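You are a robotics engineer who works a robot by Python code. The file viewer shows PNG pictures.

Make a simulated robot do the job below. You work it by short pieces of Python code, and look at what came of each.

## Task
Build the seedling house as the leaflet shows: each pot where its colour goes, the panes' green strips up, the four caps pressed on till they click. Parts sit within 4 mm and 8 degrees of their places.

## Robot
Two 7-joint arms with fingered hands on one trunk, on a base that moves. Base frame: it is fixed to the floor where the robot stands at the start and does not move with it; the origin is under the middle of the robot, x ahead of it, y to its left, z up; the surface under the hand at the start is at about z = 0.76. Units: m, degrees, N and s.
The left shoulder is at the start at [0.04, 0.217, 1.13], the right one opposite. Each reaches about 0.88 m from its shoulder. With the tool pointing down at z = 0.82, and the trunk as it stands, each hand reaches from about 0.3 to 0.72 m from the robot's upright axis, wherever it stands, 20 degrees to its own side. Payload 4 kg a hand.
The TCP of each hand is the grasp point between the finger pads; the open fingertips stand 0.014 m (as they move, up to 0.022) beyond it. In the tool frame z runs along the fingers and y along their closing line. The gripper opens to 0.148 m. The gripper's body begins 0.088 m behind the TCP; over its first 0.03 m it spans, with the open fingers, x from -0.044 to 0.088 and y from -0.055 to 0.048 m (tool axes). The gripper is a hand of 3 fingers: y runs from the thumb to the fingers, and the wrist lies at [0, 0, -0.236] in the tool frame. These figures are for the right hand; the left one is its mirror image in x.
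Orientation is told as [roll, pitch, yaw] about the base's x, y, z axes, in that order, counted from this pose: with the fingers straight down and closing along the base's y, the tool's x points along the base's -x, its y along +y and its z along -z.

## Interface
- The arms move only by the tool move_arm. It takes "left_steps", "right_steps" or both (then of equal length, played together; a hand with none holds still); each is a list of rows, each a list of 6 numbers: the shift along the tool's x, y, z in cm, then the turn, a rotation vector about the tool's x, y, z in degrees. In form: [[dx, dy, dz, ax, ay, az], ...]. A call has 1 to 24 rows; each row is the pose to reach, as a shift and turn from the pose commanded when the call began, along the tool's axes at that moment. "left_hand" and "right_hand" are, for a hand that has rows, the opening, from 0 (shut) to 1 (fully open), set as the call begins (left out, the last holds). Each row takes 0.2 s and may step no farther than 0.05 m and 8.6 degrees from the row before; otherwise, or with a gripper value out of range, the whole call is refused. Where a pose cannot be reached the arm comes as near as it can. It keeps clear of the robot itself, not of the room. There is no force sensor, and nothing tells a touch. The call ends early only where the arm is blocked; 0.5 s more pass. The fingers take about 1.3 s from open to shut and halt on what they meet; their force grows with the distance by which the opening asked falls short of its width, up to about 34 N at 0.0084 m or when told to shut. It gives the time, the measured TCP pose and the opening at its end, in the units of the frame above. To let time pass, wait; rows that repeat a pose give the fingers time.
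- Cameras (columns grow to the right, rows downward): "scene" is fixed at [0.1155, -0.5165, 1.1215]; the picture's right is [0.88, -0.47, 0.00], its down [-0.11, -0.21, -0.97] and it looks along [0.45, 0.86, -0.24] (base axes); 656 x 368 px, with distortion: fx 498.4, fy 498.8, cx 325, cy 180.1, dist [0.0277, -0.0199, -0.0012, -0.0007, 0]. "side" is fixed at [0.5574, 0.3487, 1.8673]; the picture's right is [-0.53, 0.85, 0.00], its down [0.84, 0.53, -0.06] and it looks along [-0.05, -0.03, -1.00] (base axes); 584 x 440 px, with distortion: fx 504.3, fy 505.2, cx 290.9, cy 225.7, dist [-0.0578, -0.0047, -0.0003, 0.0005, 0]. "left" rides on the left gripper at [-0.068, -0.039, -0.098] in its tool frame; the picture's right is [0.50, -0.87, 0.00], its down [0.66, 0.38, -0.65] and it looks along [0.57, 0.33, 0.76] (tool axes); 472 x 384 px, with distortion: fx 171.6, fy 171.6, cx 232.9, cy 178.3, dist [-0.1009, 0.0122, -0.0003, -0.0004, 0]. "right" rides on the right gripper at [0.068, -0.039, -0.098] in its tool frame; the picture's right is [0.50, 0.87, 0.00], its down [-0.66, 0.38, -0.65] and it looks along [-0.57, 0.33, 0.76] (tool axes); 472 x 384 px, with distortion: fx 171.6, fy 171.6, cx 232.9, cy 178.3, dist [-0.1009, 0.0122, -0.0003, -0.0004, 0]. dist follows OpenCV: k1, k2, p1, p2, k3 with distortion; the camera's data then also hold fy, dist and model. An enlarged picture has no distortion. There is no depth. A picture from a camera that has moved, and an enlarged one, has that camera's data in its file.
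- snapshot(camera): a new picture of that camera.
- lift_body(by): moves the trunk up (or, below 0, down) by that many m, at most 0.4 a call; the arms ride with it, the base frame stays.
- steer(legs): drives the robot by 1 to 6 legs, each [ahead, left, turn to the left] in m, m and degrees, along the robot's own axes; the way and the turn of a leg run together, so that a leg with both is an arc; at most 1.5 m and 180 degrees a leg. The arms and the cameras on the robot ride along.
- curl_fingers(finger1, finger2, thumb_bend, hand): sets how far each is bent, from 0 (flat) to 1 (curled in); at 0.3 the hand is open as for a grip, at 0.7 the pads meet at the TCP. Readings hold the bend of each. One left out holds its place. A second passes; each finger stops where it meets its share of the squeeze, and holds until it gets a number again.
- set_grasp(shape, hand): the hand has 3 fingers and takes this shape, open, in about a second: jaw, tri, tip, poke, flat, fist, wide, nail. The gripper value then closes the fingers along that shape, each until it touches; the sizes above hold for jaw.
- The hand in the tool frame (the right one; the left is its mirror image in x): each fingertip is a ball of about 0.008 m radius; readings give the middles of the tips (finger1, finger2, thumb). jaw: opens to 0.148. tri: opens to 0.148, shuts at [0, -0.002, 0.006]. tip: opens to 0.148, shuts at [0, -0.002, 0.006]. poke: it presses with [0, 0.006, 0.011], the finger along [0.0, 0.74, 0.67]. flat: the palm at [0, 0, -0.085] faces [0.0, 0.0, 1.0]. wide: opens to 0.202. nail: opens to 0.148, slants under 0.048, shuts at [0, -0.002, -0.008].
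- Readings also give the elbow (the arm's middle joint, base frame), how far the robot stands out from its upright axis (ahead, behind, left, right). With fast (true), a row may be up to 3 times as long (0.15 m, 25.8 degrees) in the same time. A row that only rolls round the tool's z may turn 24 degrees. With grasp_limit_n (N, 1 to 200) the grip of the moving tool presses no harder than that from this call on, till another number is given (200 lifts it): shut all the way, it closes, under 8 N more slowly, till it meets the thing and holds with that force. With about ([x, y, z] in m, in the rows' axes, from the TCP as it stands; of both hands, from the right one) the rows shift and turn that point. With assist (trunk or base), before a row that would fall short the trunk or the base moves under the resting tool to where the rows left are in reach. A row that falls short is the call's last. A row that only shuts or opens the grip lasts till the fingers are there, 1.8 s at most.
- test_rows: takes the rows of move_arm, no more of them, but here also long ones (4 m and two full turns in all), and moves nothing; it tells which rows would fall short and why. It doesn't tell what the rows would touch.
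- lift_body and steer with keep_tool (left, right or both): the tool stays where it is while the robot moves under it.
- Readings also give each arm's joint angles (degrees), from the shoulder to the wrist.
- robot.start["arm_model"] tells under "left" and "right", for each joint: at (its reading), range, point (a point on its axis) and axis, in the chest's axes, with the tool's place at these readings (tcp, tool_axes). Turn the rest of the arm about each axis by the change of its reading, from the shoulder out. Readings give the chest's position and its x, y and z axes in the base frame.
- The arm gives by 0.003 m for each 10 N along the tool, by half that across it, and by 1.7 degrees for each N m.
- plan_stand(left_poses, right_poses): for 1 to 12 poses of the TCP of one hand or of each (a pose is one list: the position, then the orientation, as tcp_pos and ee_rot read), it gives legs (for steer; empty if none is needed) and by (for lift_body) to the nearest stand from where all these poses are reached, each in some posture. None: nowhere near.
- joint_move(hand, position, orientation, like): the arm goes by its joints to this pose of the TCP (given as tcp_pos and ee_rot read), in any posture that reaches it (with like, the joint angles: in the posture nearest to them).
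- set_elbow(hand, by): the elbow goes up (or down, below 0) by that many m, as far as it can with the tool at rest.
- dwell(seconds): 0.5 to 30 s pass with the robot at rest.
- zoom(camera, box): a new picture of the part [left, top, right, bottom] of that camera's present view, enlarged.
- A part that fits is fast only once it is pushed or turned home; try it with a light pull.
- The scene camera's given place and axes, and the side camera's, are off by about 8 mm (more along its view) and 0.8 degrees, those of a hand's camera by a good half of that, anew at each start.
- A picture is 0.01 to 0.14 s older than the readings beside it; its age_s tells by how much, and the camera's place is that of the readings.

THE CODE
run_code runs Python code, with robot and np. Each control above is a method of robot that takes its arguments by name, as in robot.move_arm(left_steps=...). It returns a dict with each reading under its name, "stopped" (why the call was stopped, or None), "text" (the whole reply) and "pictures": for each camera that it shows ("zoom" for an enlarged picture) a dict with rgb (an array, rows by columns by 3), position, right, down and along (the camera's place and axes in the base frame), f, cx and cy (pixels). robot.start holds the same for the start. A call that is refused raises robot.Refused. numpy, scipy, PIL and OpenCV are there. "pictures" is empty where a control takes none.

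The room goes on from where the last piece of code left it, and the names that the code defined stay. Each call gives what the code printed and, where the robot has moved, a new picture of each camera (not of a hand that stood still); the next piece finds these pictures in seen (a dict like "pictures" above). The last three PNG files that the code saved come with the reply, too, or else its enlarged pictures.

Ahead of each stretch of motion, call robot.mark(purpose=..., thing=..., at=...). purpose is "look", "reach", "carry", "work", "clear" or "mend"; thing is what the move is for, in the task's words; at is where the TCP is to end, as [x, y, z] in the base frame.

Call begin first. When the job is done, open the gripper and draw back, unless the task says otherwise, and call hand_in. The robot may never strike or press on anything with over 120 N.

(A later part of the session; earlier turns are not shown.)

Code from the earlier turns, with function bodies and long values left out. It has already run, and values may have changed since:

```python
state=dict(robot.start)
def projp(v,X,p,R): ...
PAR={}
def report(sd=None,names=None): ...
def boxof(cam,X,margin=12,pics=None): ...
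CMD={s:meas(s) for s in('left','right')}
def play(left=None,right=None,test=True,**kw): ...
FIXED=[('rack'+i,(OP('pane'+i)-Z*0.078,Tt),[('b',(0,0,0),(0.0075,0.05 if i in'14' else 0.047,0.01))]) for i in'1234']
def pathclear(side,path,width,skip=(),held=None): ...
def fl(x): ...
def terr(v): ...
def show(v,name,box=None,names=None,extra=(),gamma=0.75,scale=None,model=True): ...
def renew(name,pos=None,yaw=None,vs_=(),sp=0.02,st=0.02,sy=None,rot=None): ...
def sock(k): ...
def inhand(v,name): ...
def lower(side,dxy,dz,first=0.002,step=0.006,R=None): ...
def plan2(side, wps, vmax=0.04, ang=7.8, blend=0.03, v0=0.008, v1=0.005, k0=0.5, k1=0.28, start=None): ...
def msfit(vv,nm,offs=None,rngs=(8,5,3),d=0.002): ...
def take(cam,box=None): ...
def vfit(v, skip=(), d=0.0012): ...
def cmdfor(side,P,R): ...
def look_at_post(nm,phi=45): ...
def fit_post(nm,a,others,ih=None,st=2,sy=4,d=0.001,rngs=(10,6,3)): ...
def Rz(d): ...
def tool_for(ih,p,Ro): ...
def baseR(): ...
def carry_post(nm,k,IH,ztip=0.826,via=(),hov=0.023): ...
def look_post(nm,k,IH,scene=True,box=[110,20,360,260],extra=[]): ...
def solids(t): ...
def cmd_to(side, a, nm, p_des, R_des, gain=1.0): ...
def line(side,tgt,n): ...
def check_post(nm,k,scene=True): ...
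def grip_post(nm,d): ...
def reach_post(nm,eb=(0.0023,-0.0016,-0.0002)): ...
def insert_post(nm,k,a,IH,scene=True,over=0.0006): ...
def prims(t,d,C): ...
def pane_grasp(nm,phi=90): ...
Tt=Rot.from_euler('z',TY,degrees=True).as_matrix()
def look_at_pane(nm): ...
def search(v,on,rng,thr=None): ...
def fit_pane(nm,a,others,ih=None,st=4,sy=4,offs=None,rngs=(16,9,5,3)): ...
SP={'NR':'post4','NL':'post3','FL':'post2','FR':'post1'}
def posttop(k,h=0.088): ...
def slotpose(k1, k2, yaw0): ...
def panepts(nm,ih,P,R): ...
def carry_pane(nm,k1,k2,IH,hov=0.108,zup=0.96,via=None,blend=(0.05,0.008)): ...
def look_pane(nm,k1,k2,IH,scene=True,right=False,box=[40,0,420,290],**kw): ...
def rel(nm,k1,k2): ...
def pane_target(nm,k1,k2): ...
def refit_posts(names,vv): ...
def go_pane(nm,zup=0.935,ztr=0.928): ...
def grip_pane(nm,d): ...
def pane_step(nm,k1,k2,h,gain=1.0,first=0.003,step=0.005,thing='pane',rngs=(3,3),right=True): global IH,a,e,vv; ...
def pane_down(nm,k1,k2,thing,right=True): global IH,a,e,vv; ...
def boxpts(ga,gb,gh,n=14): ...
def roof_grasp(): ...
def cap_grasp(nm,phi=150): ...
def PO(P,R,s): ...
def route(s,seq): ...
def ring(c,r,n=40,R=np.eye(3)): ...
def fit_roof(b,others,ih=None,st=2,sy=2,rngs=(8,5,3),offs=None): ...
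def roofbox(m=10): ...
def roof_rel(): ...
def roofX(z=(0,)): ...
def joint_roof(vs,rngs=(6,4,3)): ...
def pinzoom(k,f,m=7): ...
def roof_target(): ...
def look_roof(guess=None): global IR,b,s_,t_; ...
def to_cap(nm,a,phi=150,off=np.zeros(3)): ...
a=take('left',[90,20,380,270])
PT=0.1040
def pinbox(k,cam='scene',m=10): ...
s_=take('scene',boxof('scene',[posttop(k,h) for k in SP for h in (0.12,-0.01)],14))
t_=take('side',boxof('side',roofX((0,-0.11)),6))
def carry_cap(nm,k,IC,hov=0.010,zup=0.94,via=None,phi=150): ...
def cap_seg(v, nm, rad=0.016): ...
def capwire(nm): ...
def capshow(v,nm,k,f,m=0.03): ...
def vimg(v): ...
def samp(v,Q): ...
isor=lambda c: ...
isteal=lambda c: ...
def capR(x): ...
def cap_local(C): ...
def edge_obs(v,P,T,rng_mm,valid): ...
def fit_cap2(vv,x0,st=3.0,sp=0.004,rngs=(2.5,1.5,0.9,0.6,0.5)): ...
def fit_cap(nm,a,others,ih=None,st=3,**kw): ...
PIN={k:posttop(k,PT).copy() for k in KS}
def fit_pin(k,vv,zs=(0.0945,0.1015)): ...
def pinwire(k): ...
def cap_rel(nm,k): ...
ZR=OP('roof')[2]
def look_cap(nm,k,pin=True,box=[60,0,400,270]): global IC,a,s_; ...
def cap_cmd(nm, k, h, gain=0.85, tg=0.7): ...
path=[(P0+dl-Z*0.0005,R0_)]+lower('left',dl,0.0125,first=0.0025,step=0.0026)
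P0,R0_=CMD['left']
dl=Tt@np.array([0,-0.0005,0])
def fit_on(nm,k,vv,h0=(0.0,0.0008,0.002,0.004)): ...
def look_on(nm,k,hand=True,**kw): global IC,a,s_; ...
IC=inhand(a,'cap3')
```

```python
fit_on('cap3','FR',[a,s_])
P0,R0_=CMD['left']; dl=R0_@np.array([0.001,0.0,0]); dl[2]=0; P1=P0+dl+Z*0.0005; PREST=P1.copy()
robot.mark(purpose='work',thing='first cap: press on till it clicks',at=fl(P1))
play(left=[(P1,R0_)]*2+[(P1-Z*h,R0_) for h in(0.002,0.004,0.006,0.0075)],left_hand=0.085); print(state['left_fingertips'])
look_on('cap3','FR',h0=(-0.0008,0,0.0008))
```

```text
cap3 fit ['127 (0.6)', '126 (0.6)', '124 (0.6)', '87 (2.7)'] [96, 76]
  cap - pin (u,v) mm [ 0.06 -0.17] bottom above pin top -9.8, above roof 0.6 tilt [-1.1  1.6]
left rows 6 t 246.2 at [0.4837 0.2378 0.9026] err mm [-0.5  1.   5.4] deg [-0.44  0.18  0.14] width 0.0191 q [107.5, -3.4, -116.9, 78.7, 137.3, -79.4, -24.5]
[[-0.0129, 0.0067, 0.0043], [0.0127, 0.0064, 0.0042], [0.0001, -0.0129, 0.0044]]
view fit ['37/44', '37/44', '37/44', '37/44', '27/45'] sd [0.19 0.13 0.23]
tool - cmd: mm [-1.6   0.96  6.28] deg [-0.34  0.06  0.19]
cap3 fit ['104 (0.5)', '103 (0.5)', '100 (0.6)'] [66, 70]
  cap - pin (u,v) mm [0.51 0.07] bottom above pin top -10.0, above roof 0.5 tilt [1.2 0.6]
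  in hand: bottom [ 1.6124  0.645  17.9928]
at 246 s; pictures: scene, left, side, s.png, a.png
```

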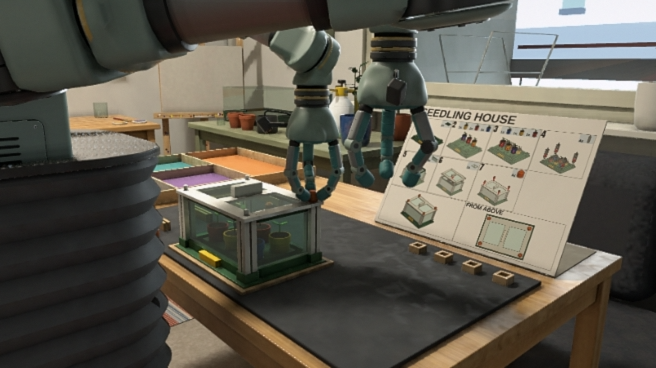

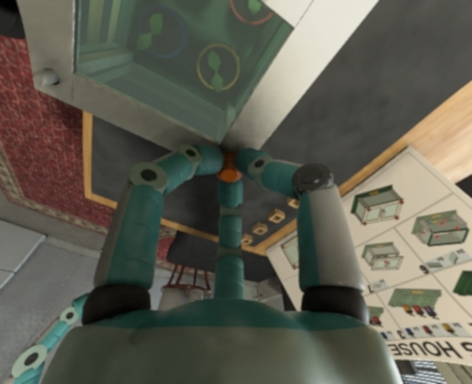

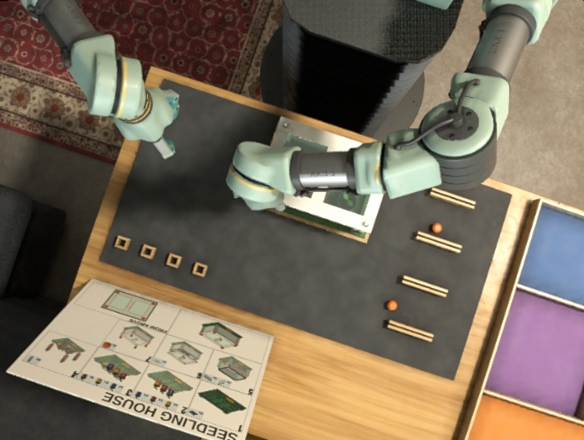

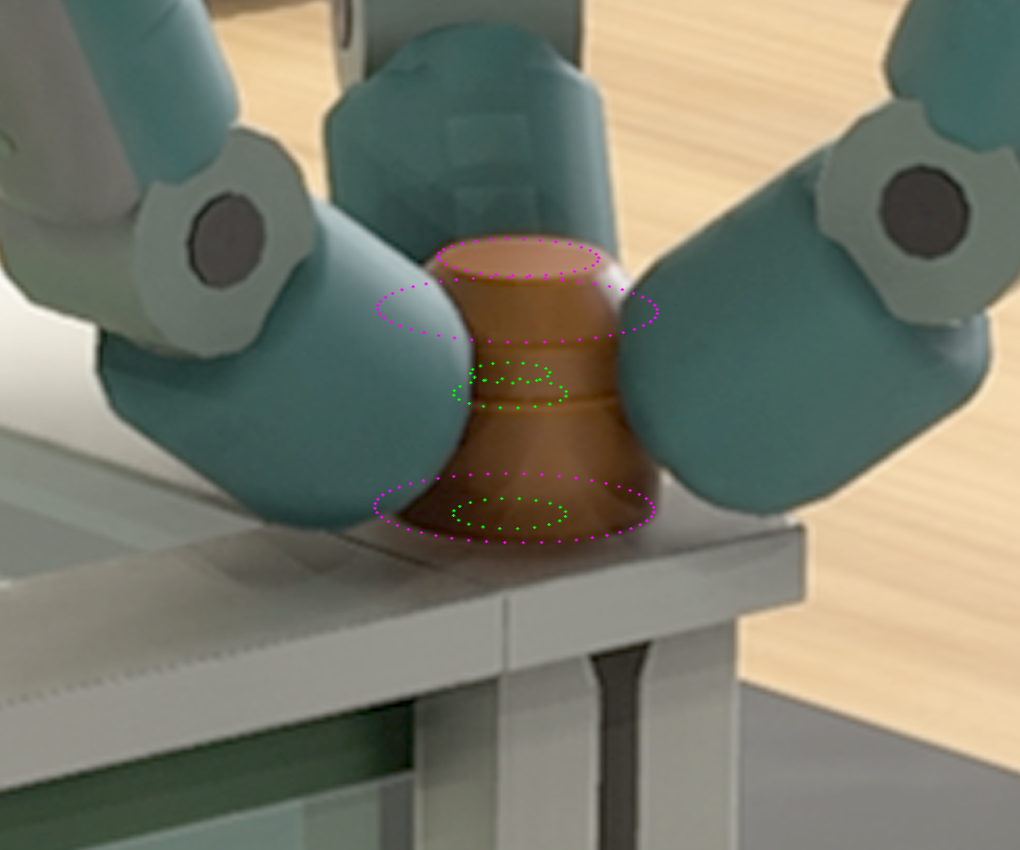

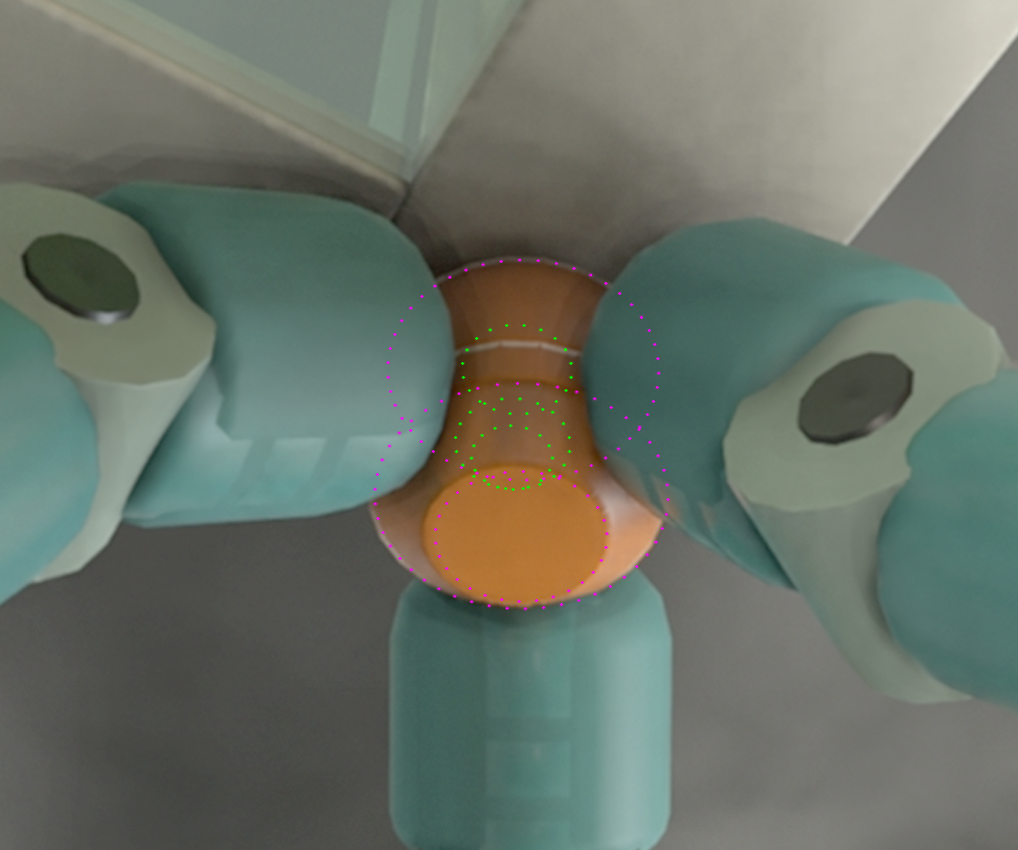

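```python
P0,R0_=CMD['left']
play(left=[(P0-Z*h,R0_) for h in(0.002,0.004)]); print(state['left_fingertips'])
look_on('cap3','FR',h0=(-0.0008,0,0.0008))
```

```text
left rows 2 t 247.2 at [0.4839 0.237  0.9022] err mm [-0.3  0.1  9. ] deg [-0.4   0.    0.11] width 0.02 q [107.3, -3.4, -116.9, 78.7, 136.9, -79.2, -24.4]
[[-0.0129, 0.0067, 0.0043], [0.0127, 0.0064, 0.0042], [0.0001, -0.0129, 0.0044]]
view fit ['37/43', '37/43', '37/43', '33/43', '31/43'] sd [0.19 0.13 0.26]
tool - cmd: mm [-1.74  0.62  9.3 ] deg [-0.39 -0.1   0.17]
cap3 fit ['102 (0.5)', '99 (0.4)', '98 (0.4)'] [66, 69]
  cap - pin (u,v) mm [ 0.13 -0.28] bottom above pin top -9.9, above roof 0.5 tilt [-0.3 -0.3]
  in hand: bottom [ 1.4504  0.8005 16.9371]
at 247 s; pictures: scene, side, s.png, a.png
```

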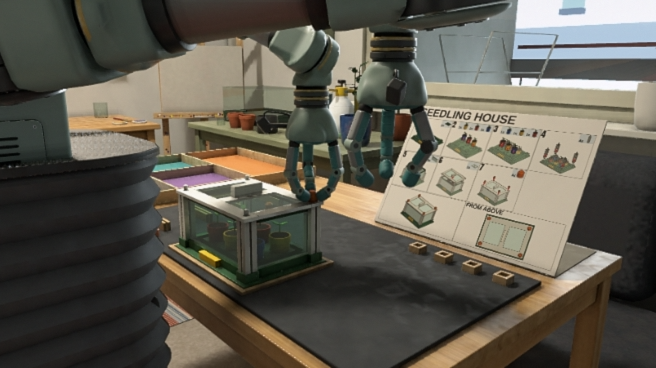

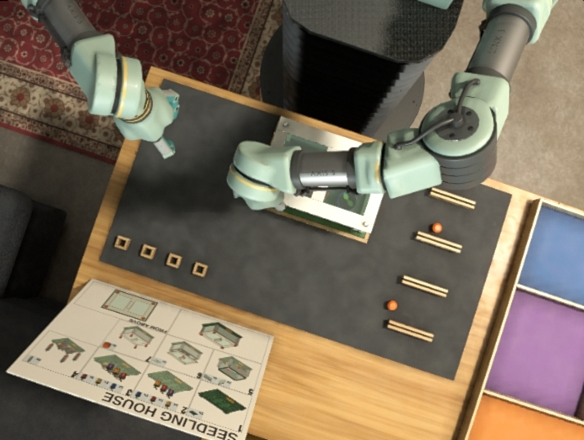

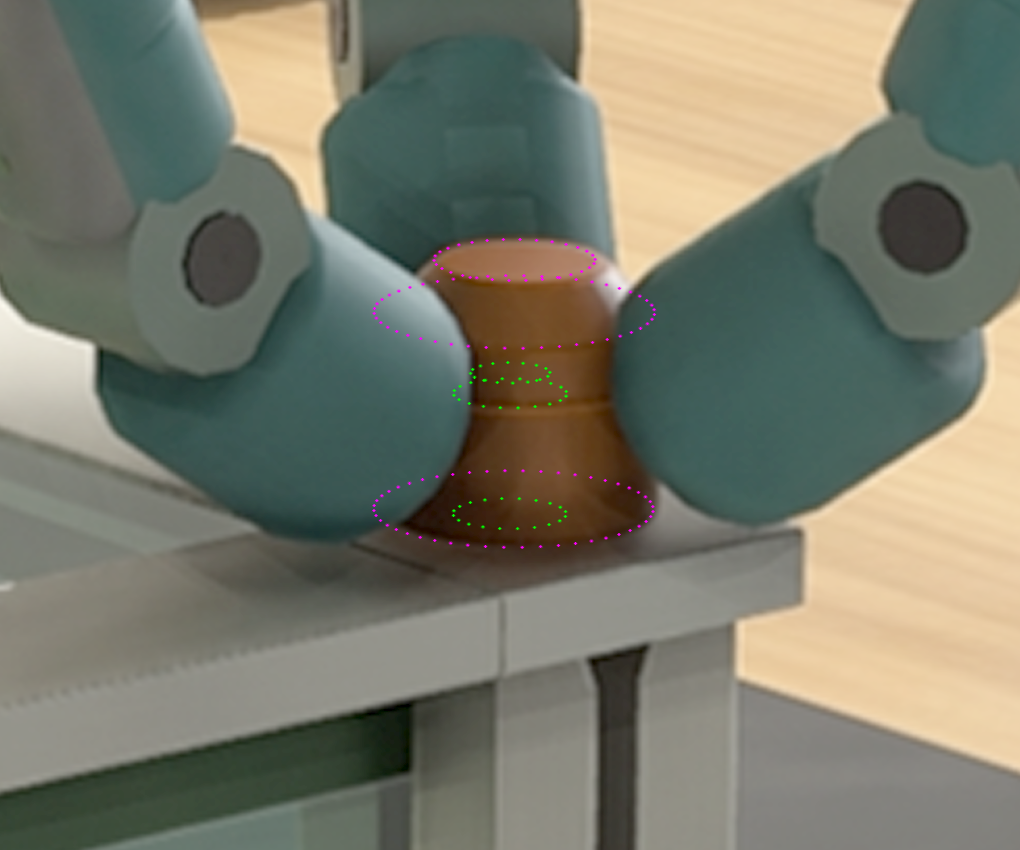

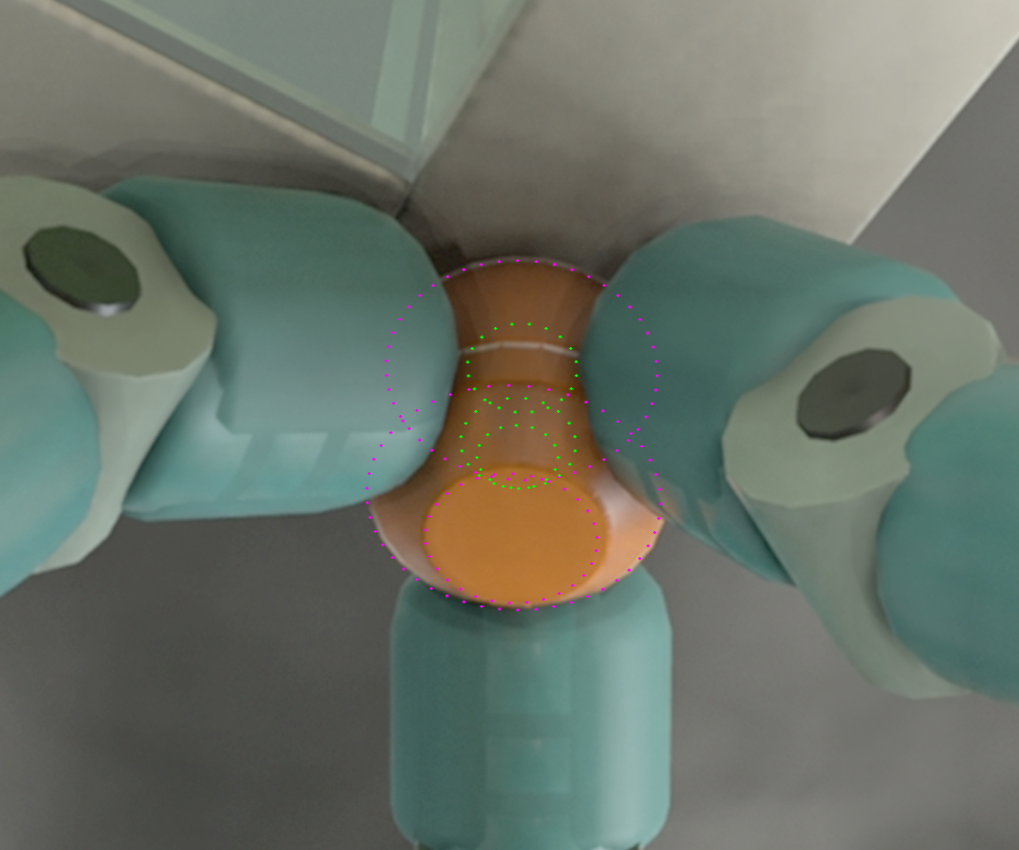

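```python
def postbox(k): return boxof('scene',[posttop(k,-0.015),posttop(k,0.13)],14)
REF=take('scene',postbox('FR'))
P0,R0_=CMD['left']
robot.mark(purpose='work',thing='first cap: light pull to check it',at=fl(P0+Z*0.011))
play(left=[(P0+Z*h,R0_) for h in(0.004,0.0075,0.0095,0.011)]); print(state['left_fingertips'])
look_on('cap3','FR',h0=(0,0.001,0.002,0.003))
NOW=take('scene',postbox('FR'))
from PIL import Image
def pair(A,B,f,sc=None):
    im=np.hstack([A.img,B.img]); im=(255*(im/255.)**0.7).astype(np.uint8); h,w=im.shape[:2]; sc=sc or min(1400/w,900/h); Image.fromarray(im).resize((int(w*sc),int(h*sc)),Image.BICUBIC).save(f)
pair(REF,NOW,'p.png')
```

```text
left rows 4 t 248.5 at [0.4845 0.2382 0.9043] err mm [0.3 1.4 0.2] deg [-0.31  0.35  0.08] width 0.0188 q [107.6, -3.2, -116.7, 78.9, 137.4, -79.7, -24.3]
[[-0.0129, 0.0067, 0.0043], [0.0134, 0.0064, 0.005], [0.0001, -0.0129, 0.0044]]
view fit ['38/47', '38/47', '26/45', '26/45', '26/45'] sd [0.2  0.13 0.24]
tool - cmd: mm [-1.99  0.99  0.05] deg [-0.23  0.16  0.11]
cap3 fit ['97 (0.6)', '97 (0.7)', '94 (0.6)', '69 (3.2)'] [69, 70]
  cap - pin (u,v) mm [0.57 0.13] bottom above pin top -9.8, above roof 0.6 tilt [1.1 1. ]
  in hand: bottom [ 2.0615  0.4963 18.5757]
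at 248 s; pictures: scene, side, s.png, a.png, p.png
```

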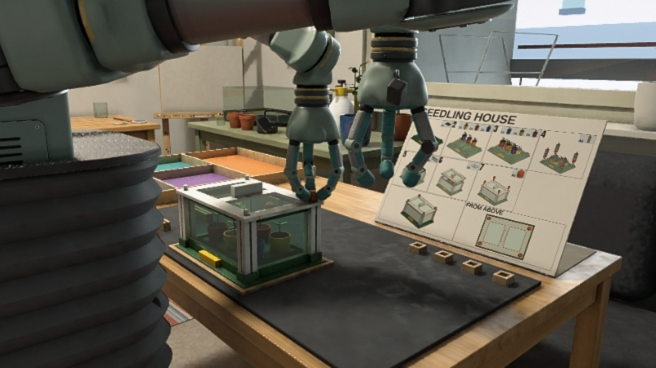

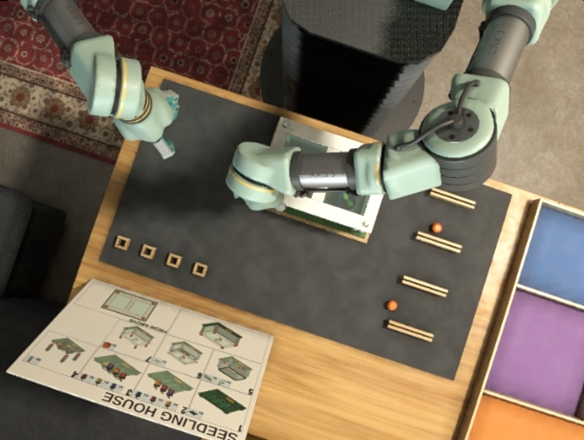

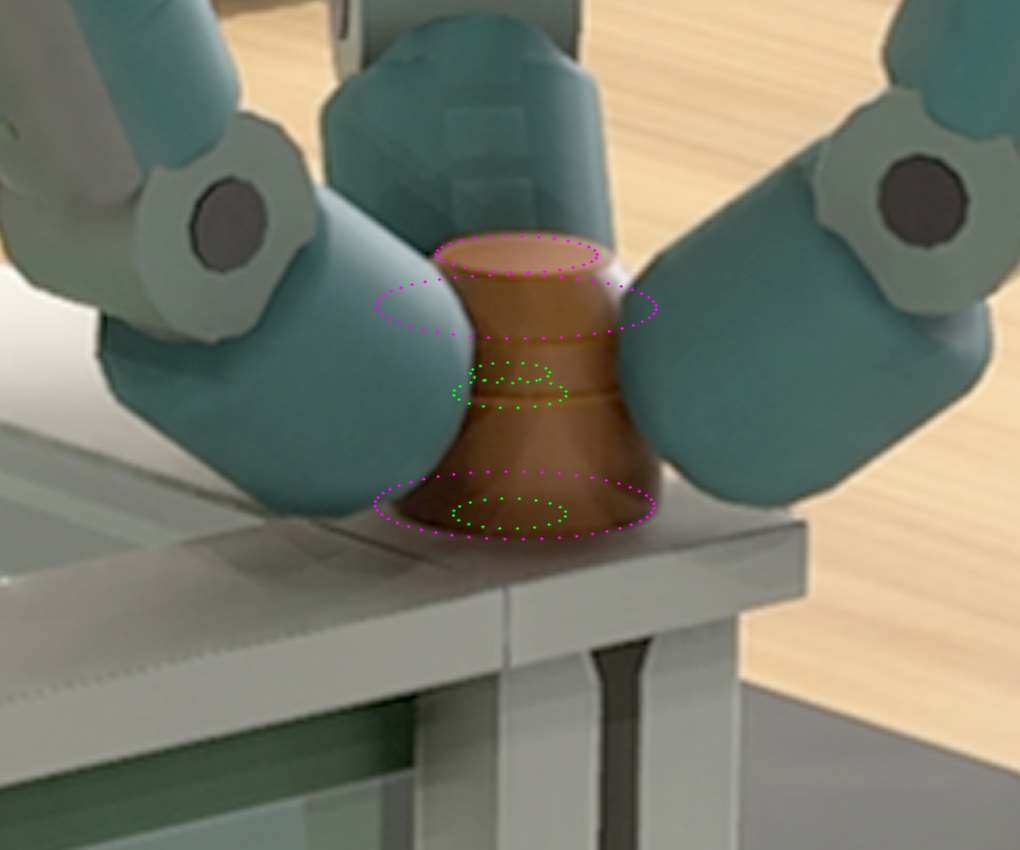

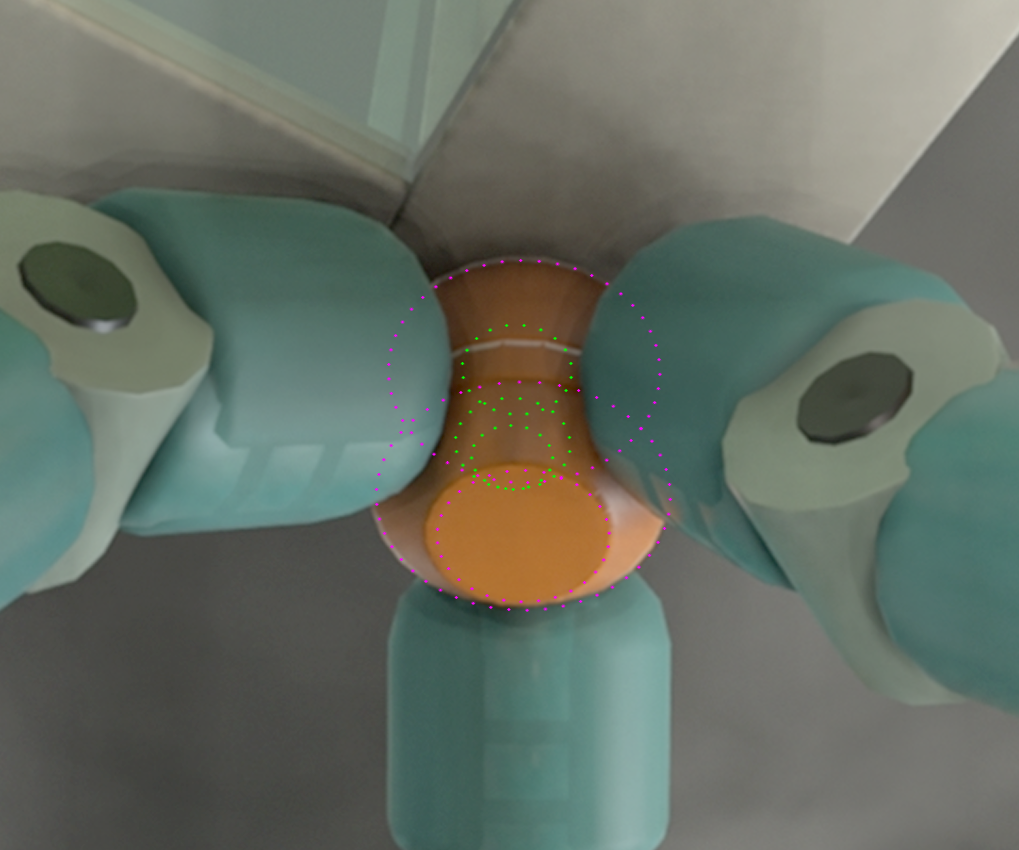

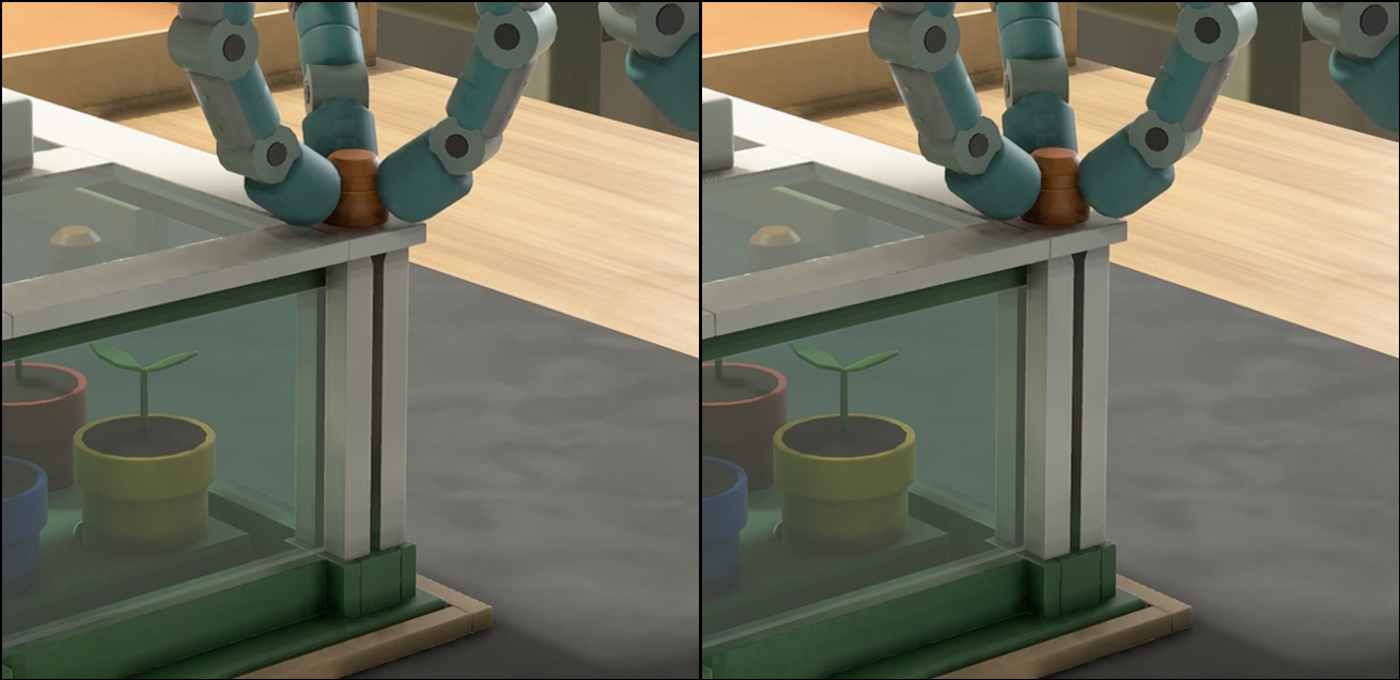

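```python
P0,R0_=CMD['left']
play(left=[(P0+Z*h,R0_) for h in(0.0011,0.0022)]); print(state['left_fingertips'])
look_on('cap3','FR',h0=(0,0.001,0.002,0.003))
NOW=take('scene',postbox('FR')); pair(REF,NOW,'p.png')
```

```text
left rows 2 t 249.2 at [0.4839 0.2376 0.907 ] err mm [-0.3  0.7  0.6] deg [-0.34  0.33  0.11] width 0.0184 q [107.9, -3.3, -116.6, 78.9, 137.7, -80.0, -24.2]
[[-0.0129, 0.0067, 0.0043], [0.013, 0.0082, 0.0047], [0.0005, -0.0134, 0.0035]]
view fit ['29/48', '26/55', '24/47', '19/49', '17/48'] sd [0.22 0.13 0.25]
tool - cmd: mm [-2.29  1.46 -0.66] deg [-0.36 -0.01  0.05]
cap3 fit ['85 (2.4)', '83 (2.3)', '78 (1.2)', '75 (-0.2)'] [70, 58]
  cap - pin (u,v) mm [0.54 0.82] bottom above pin top -8.0, above roof 2.4 tilt [-2.3  0.1]
  in hand: bottom [ 2.0524  0.2583 18.3122]
at 249 s; pictures: scene, side, s.png, a.png, p.png
```

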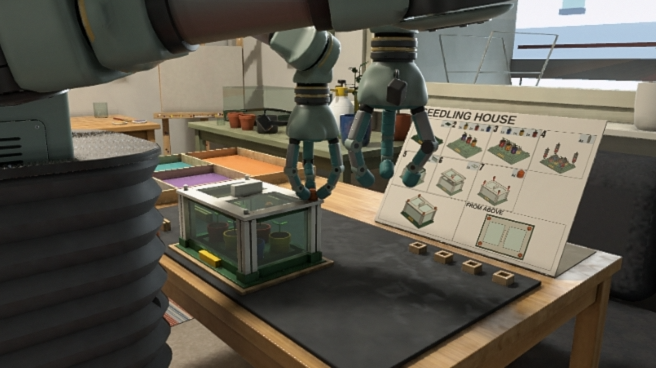

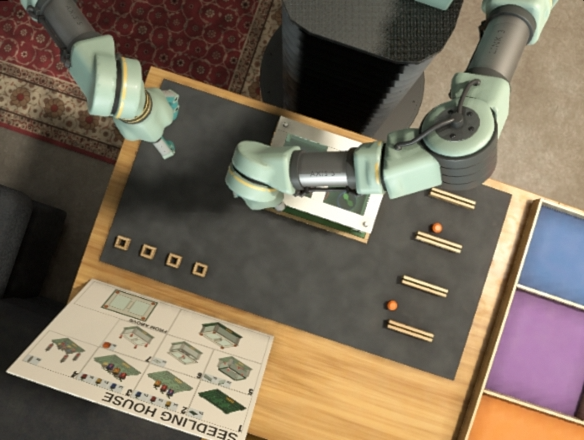

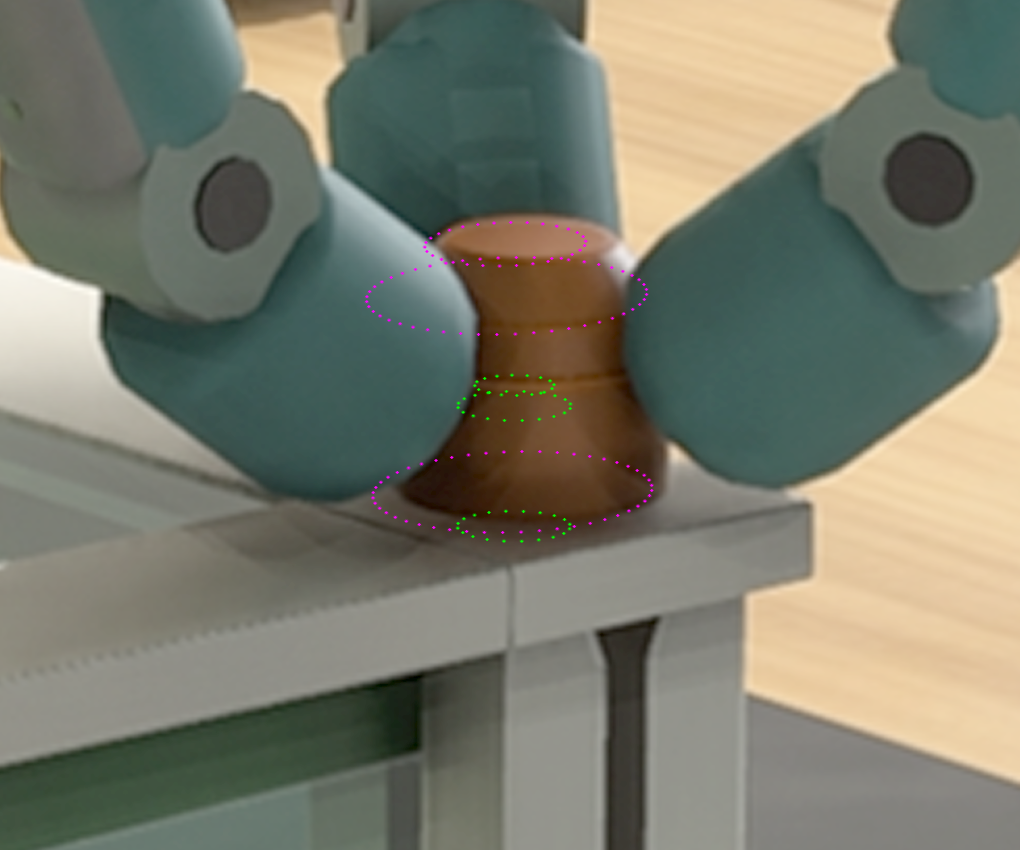

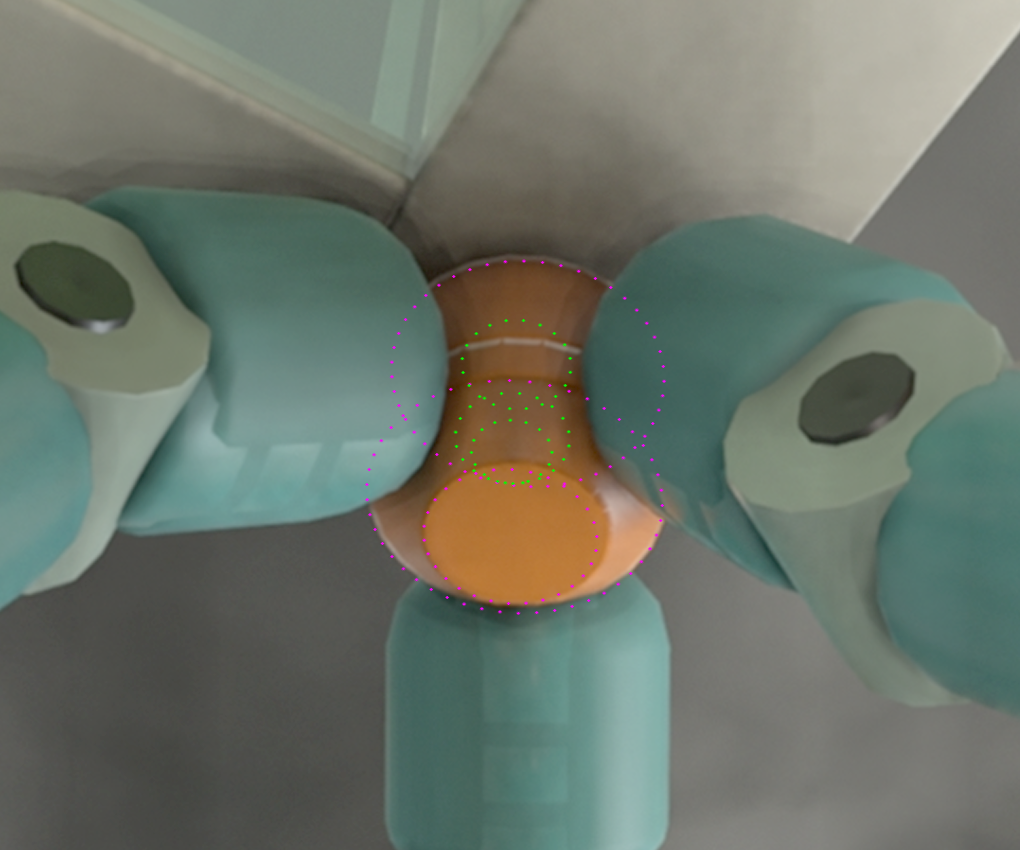

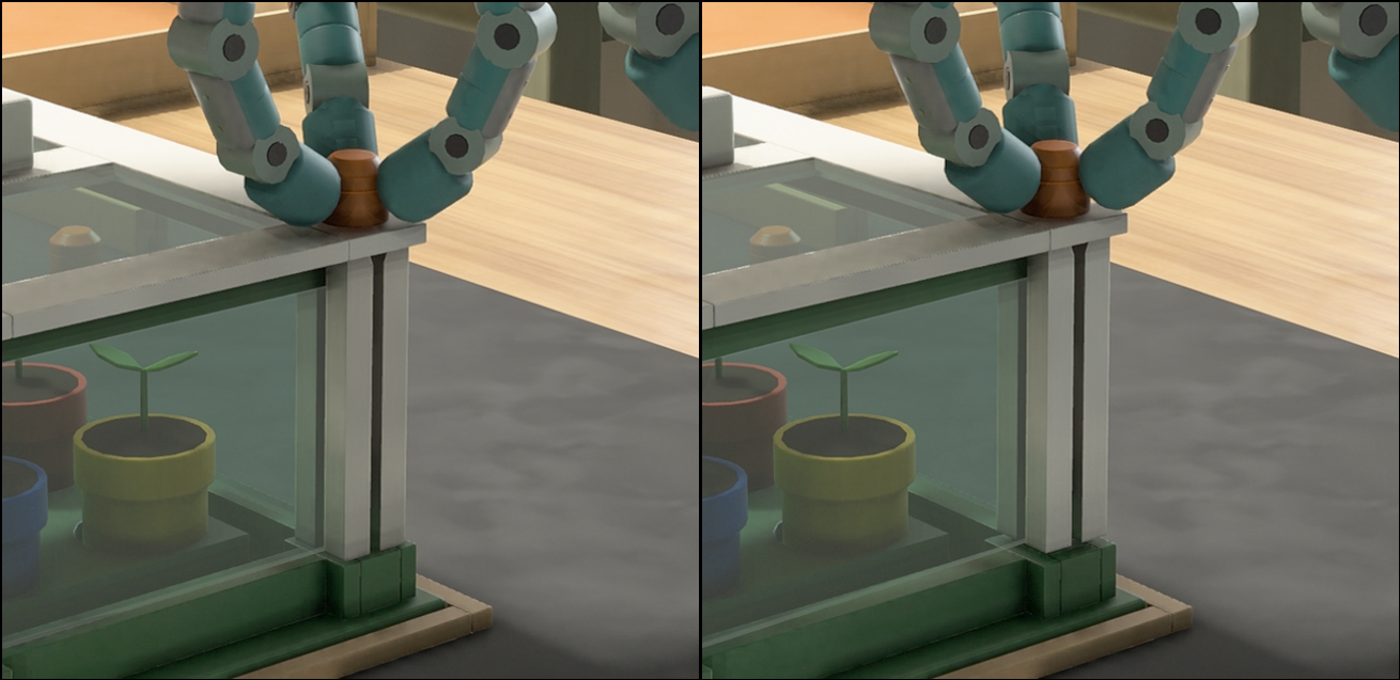

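```python
P0,R0_=CMD['left']; dl=Tt@np.array([-0.75,0.67,0])*0.0012
play(left=[(P0+dl,R0_)])
NOW2=take('scene',postbox('FR')); pair(NOW,NOW2,'p.png')
s_=take('scene',pinbox('FR')); capshow(s_,'cap3','FR','s.png')
```

```text
left rows 1 t 249.6 at [0.4839 0.2379 0.907 ] err mm [0.8 0.4 0.6] deg [-0.35  0.32  0.11] width 0.0188 q [107.9, -3.3, -116.6, 79.0, 137.7, -79.9, -24.2]
at 250 s; pictures: scene, side, p.png, s.png
```

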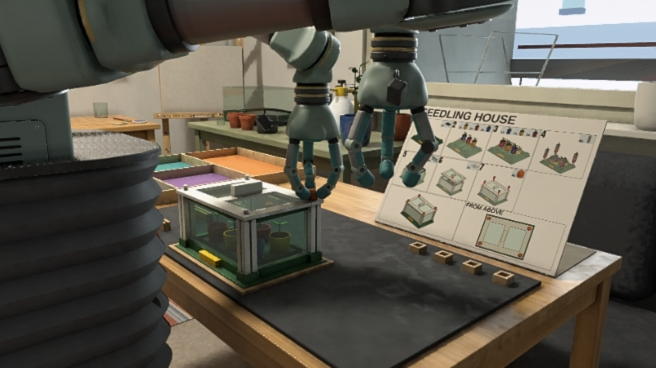

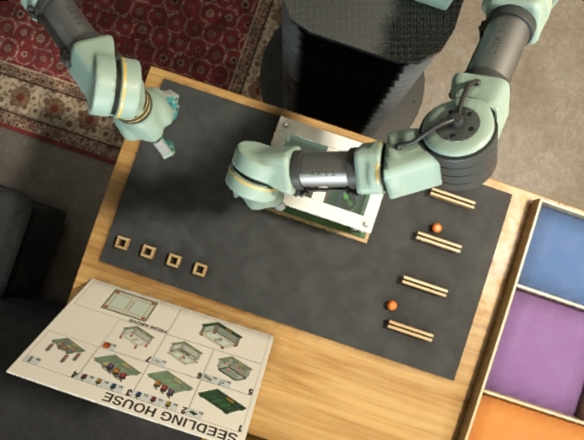

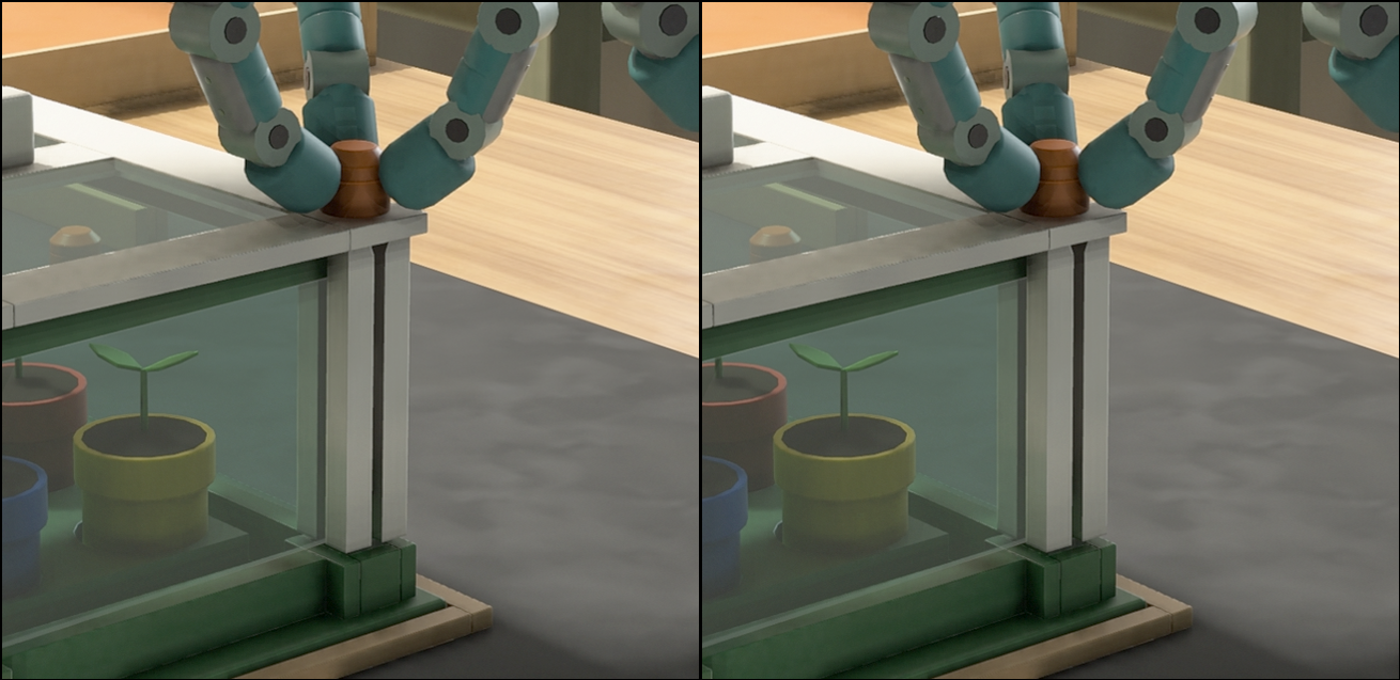

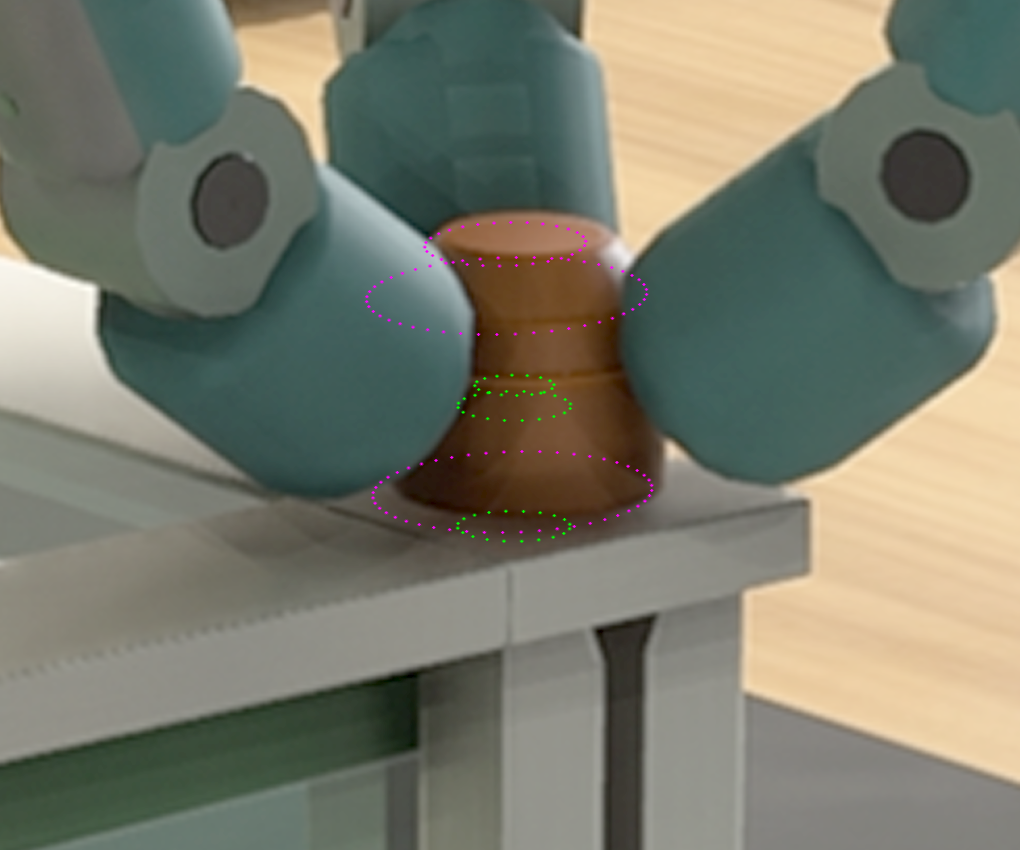

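```python
P0,R0_=CMD['left']
robot.mark(purpose='work',thing='first cap: set back home',at=fl(P0-Z*0.005))
play(left=[(P0-Z*h,R0_) for h in(0.0025,0.005)])
CZ=0.0138
def go_cap(nm,phi,zup=0.935,hov=0.03,width=0.031,via=None):
    Pc,Rc=cmdfor('left',*cap_grasp(nm,phi)); P0,R0_=CMD['left']
    wps=[(np.r_[P0[:2],zup],R0_)]+(via or [])+[(np.r_[Pc[:2],zup],Rc),(Pc+Z*hov,Rc)]
    path=[(P0+Z*0.0005,R0_)]+plan2('left',wps,blend=[0.012]+[0.04]*len(via or [])+[0.05],v0=0.005,k0=0.8,v1=0.008,k1=0.4,vmax=0.042)
    print(len(path),[pathclear('left',[p],width,['mat']) for p in path]); return path
path=go_cap('cap4',160)
NOW2=take('scene',postbox('FR')); pair(REF,NOW2,'p.png')
```

```text
left rows 2 t 250.3 at [0.4838 0.239  0.9031] err mm [0.7 1.6 1.8] deg [-0.33  0.28  0.09] width 0.0189 q [107.5, -3.2, -116.7, 79.0, 137.2, -79.7, -24.2]
17 [(-0.0006, 'roof'), (0.0023, 'cap3'), (0.0098, 'cap3'), (0.0177, 'cap3'), (0.0329, 'roof'), (0.033, 'roof'), (0.0365, 'roof'), (0.0442, 'roof'), (0.0546, 'roof'), (0.0684, 'roof'), (0.0928, 'roof'), (0.1171, 'roof'), (0.0887, 'cap4'), (0.0603, 'cap4'), (0.0412, 'cap4'), (0.0287, 'cap4'), (0.0206, 'cap4')]
at 250 s; pictures: scene, left, side, p.png
```

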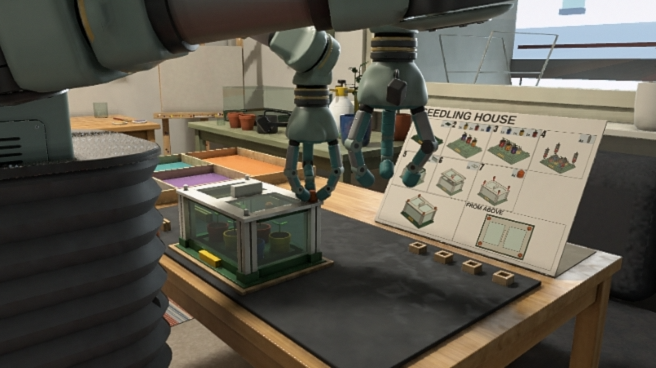

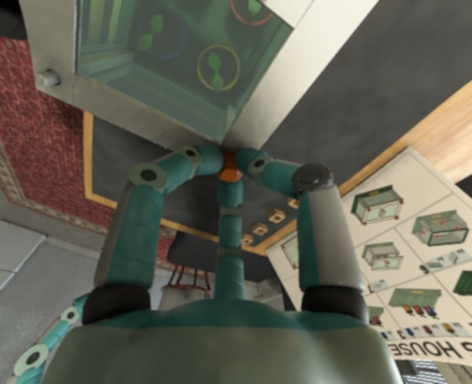

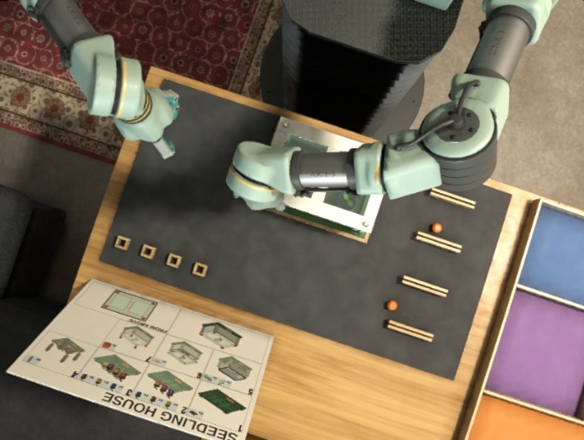

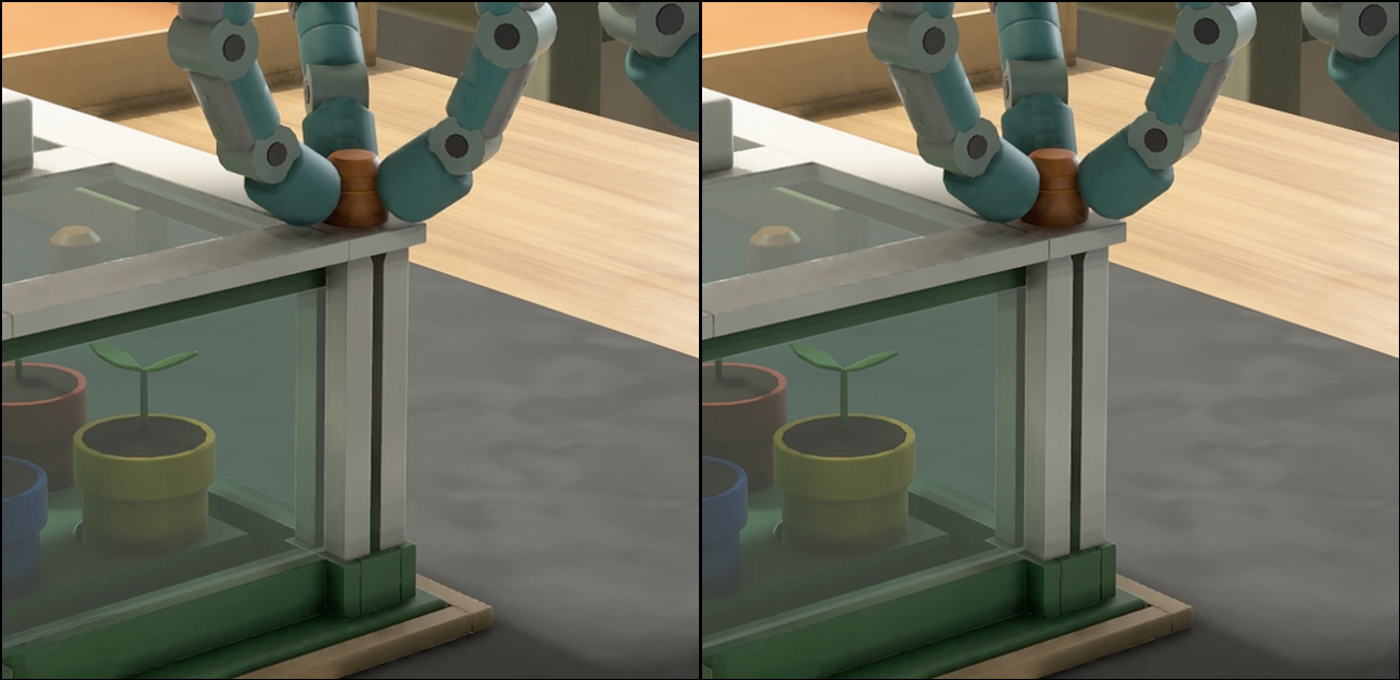

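```python
robot.mark(purpose='reach',thing='second cap',at=fl(path[-1][0]))
play(left=path,left_hand=0.21)
def house(f='s.png',names=None):
    global s_,t_
    s_=take('scene',boxof('scene',[posttop(k,h) for k in SP for h in (0.13,-0.02)],14)); t_=take('side',boxof('side',roofX((0,-0.11)),8))
    on=renew('roof',vs_=[s_,t_],st=1,sy=1.5,sp=0.002,rot=PAR[CUR['roof']][3:5]); sd=msfit([s_,t_],'roof',d=0.0008,rngs=(5,3,3)); report(sd,['roof'])
    show(s_,f,None,names or ['roof'])
house()
a=take('left',[40,0,420,290]); vfit(a); terr(a); d,Rn=to_cap('cap4',a,160)
def rackwire(i):
    nm,(p,R),ss=FIXED[i]; h=np.array(ss[0][2]); t=np.linspace(-1,1,24); o=[]
    for sx in(-1,1):
        for sz in(-1,1): o.append(np.c_[0*t+sx,t,0*t+sz]*h)
    for sy in(-1,1): o.append(np.c_[t[::4],0*t[::4]+sy,0*t[::4]+1]*h)
    return np.vstack(o)@R.T+p
show(a,'a.png',None,['cap4','cap2','cap1'],extra=[(projp(a,rackwire(i),*vpose(a)),(0,255,0)) for i in(2,3)])
```

```text
left rows 17 t 255.7 at [0.5394 0.5921 0.8165] err mm [ 0.7  1.5 -0.9] deg [-0.34  0.15  0.06] width 0.0318 q [93.4, 25.6, -117.2, 57.1, 130.9, -83.8, -57.8]
roof fit ['201/226', '201/226', '201/226', '201/226', '201/226', '201/226', '201/226']
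roof   [0.393 0.322 0.885] uv [0.458 0.22 ] tilt [ 0.05 -0.04] yaw 13.58 ('sd', array([0.05, 0.07, 0.05]))
view fit ['134/218', '106/216', '102/216', '58/213', '56/214'] sd [0.13 0.12 0.16]
tool - cmd: mm [-0.23  0.61  0.  ] deg [-0.34  0.29 -0.04]
to grasp [  0.4145  -0.1073 -30.8032] [ 0.2202 -0.3516 -0.0573] fit (np.float64(42.47704034294029), 62)
at 256 s; pictures: scene, left, side, s.png, a.png
```

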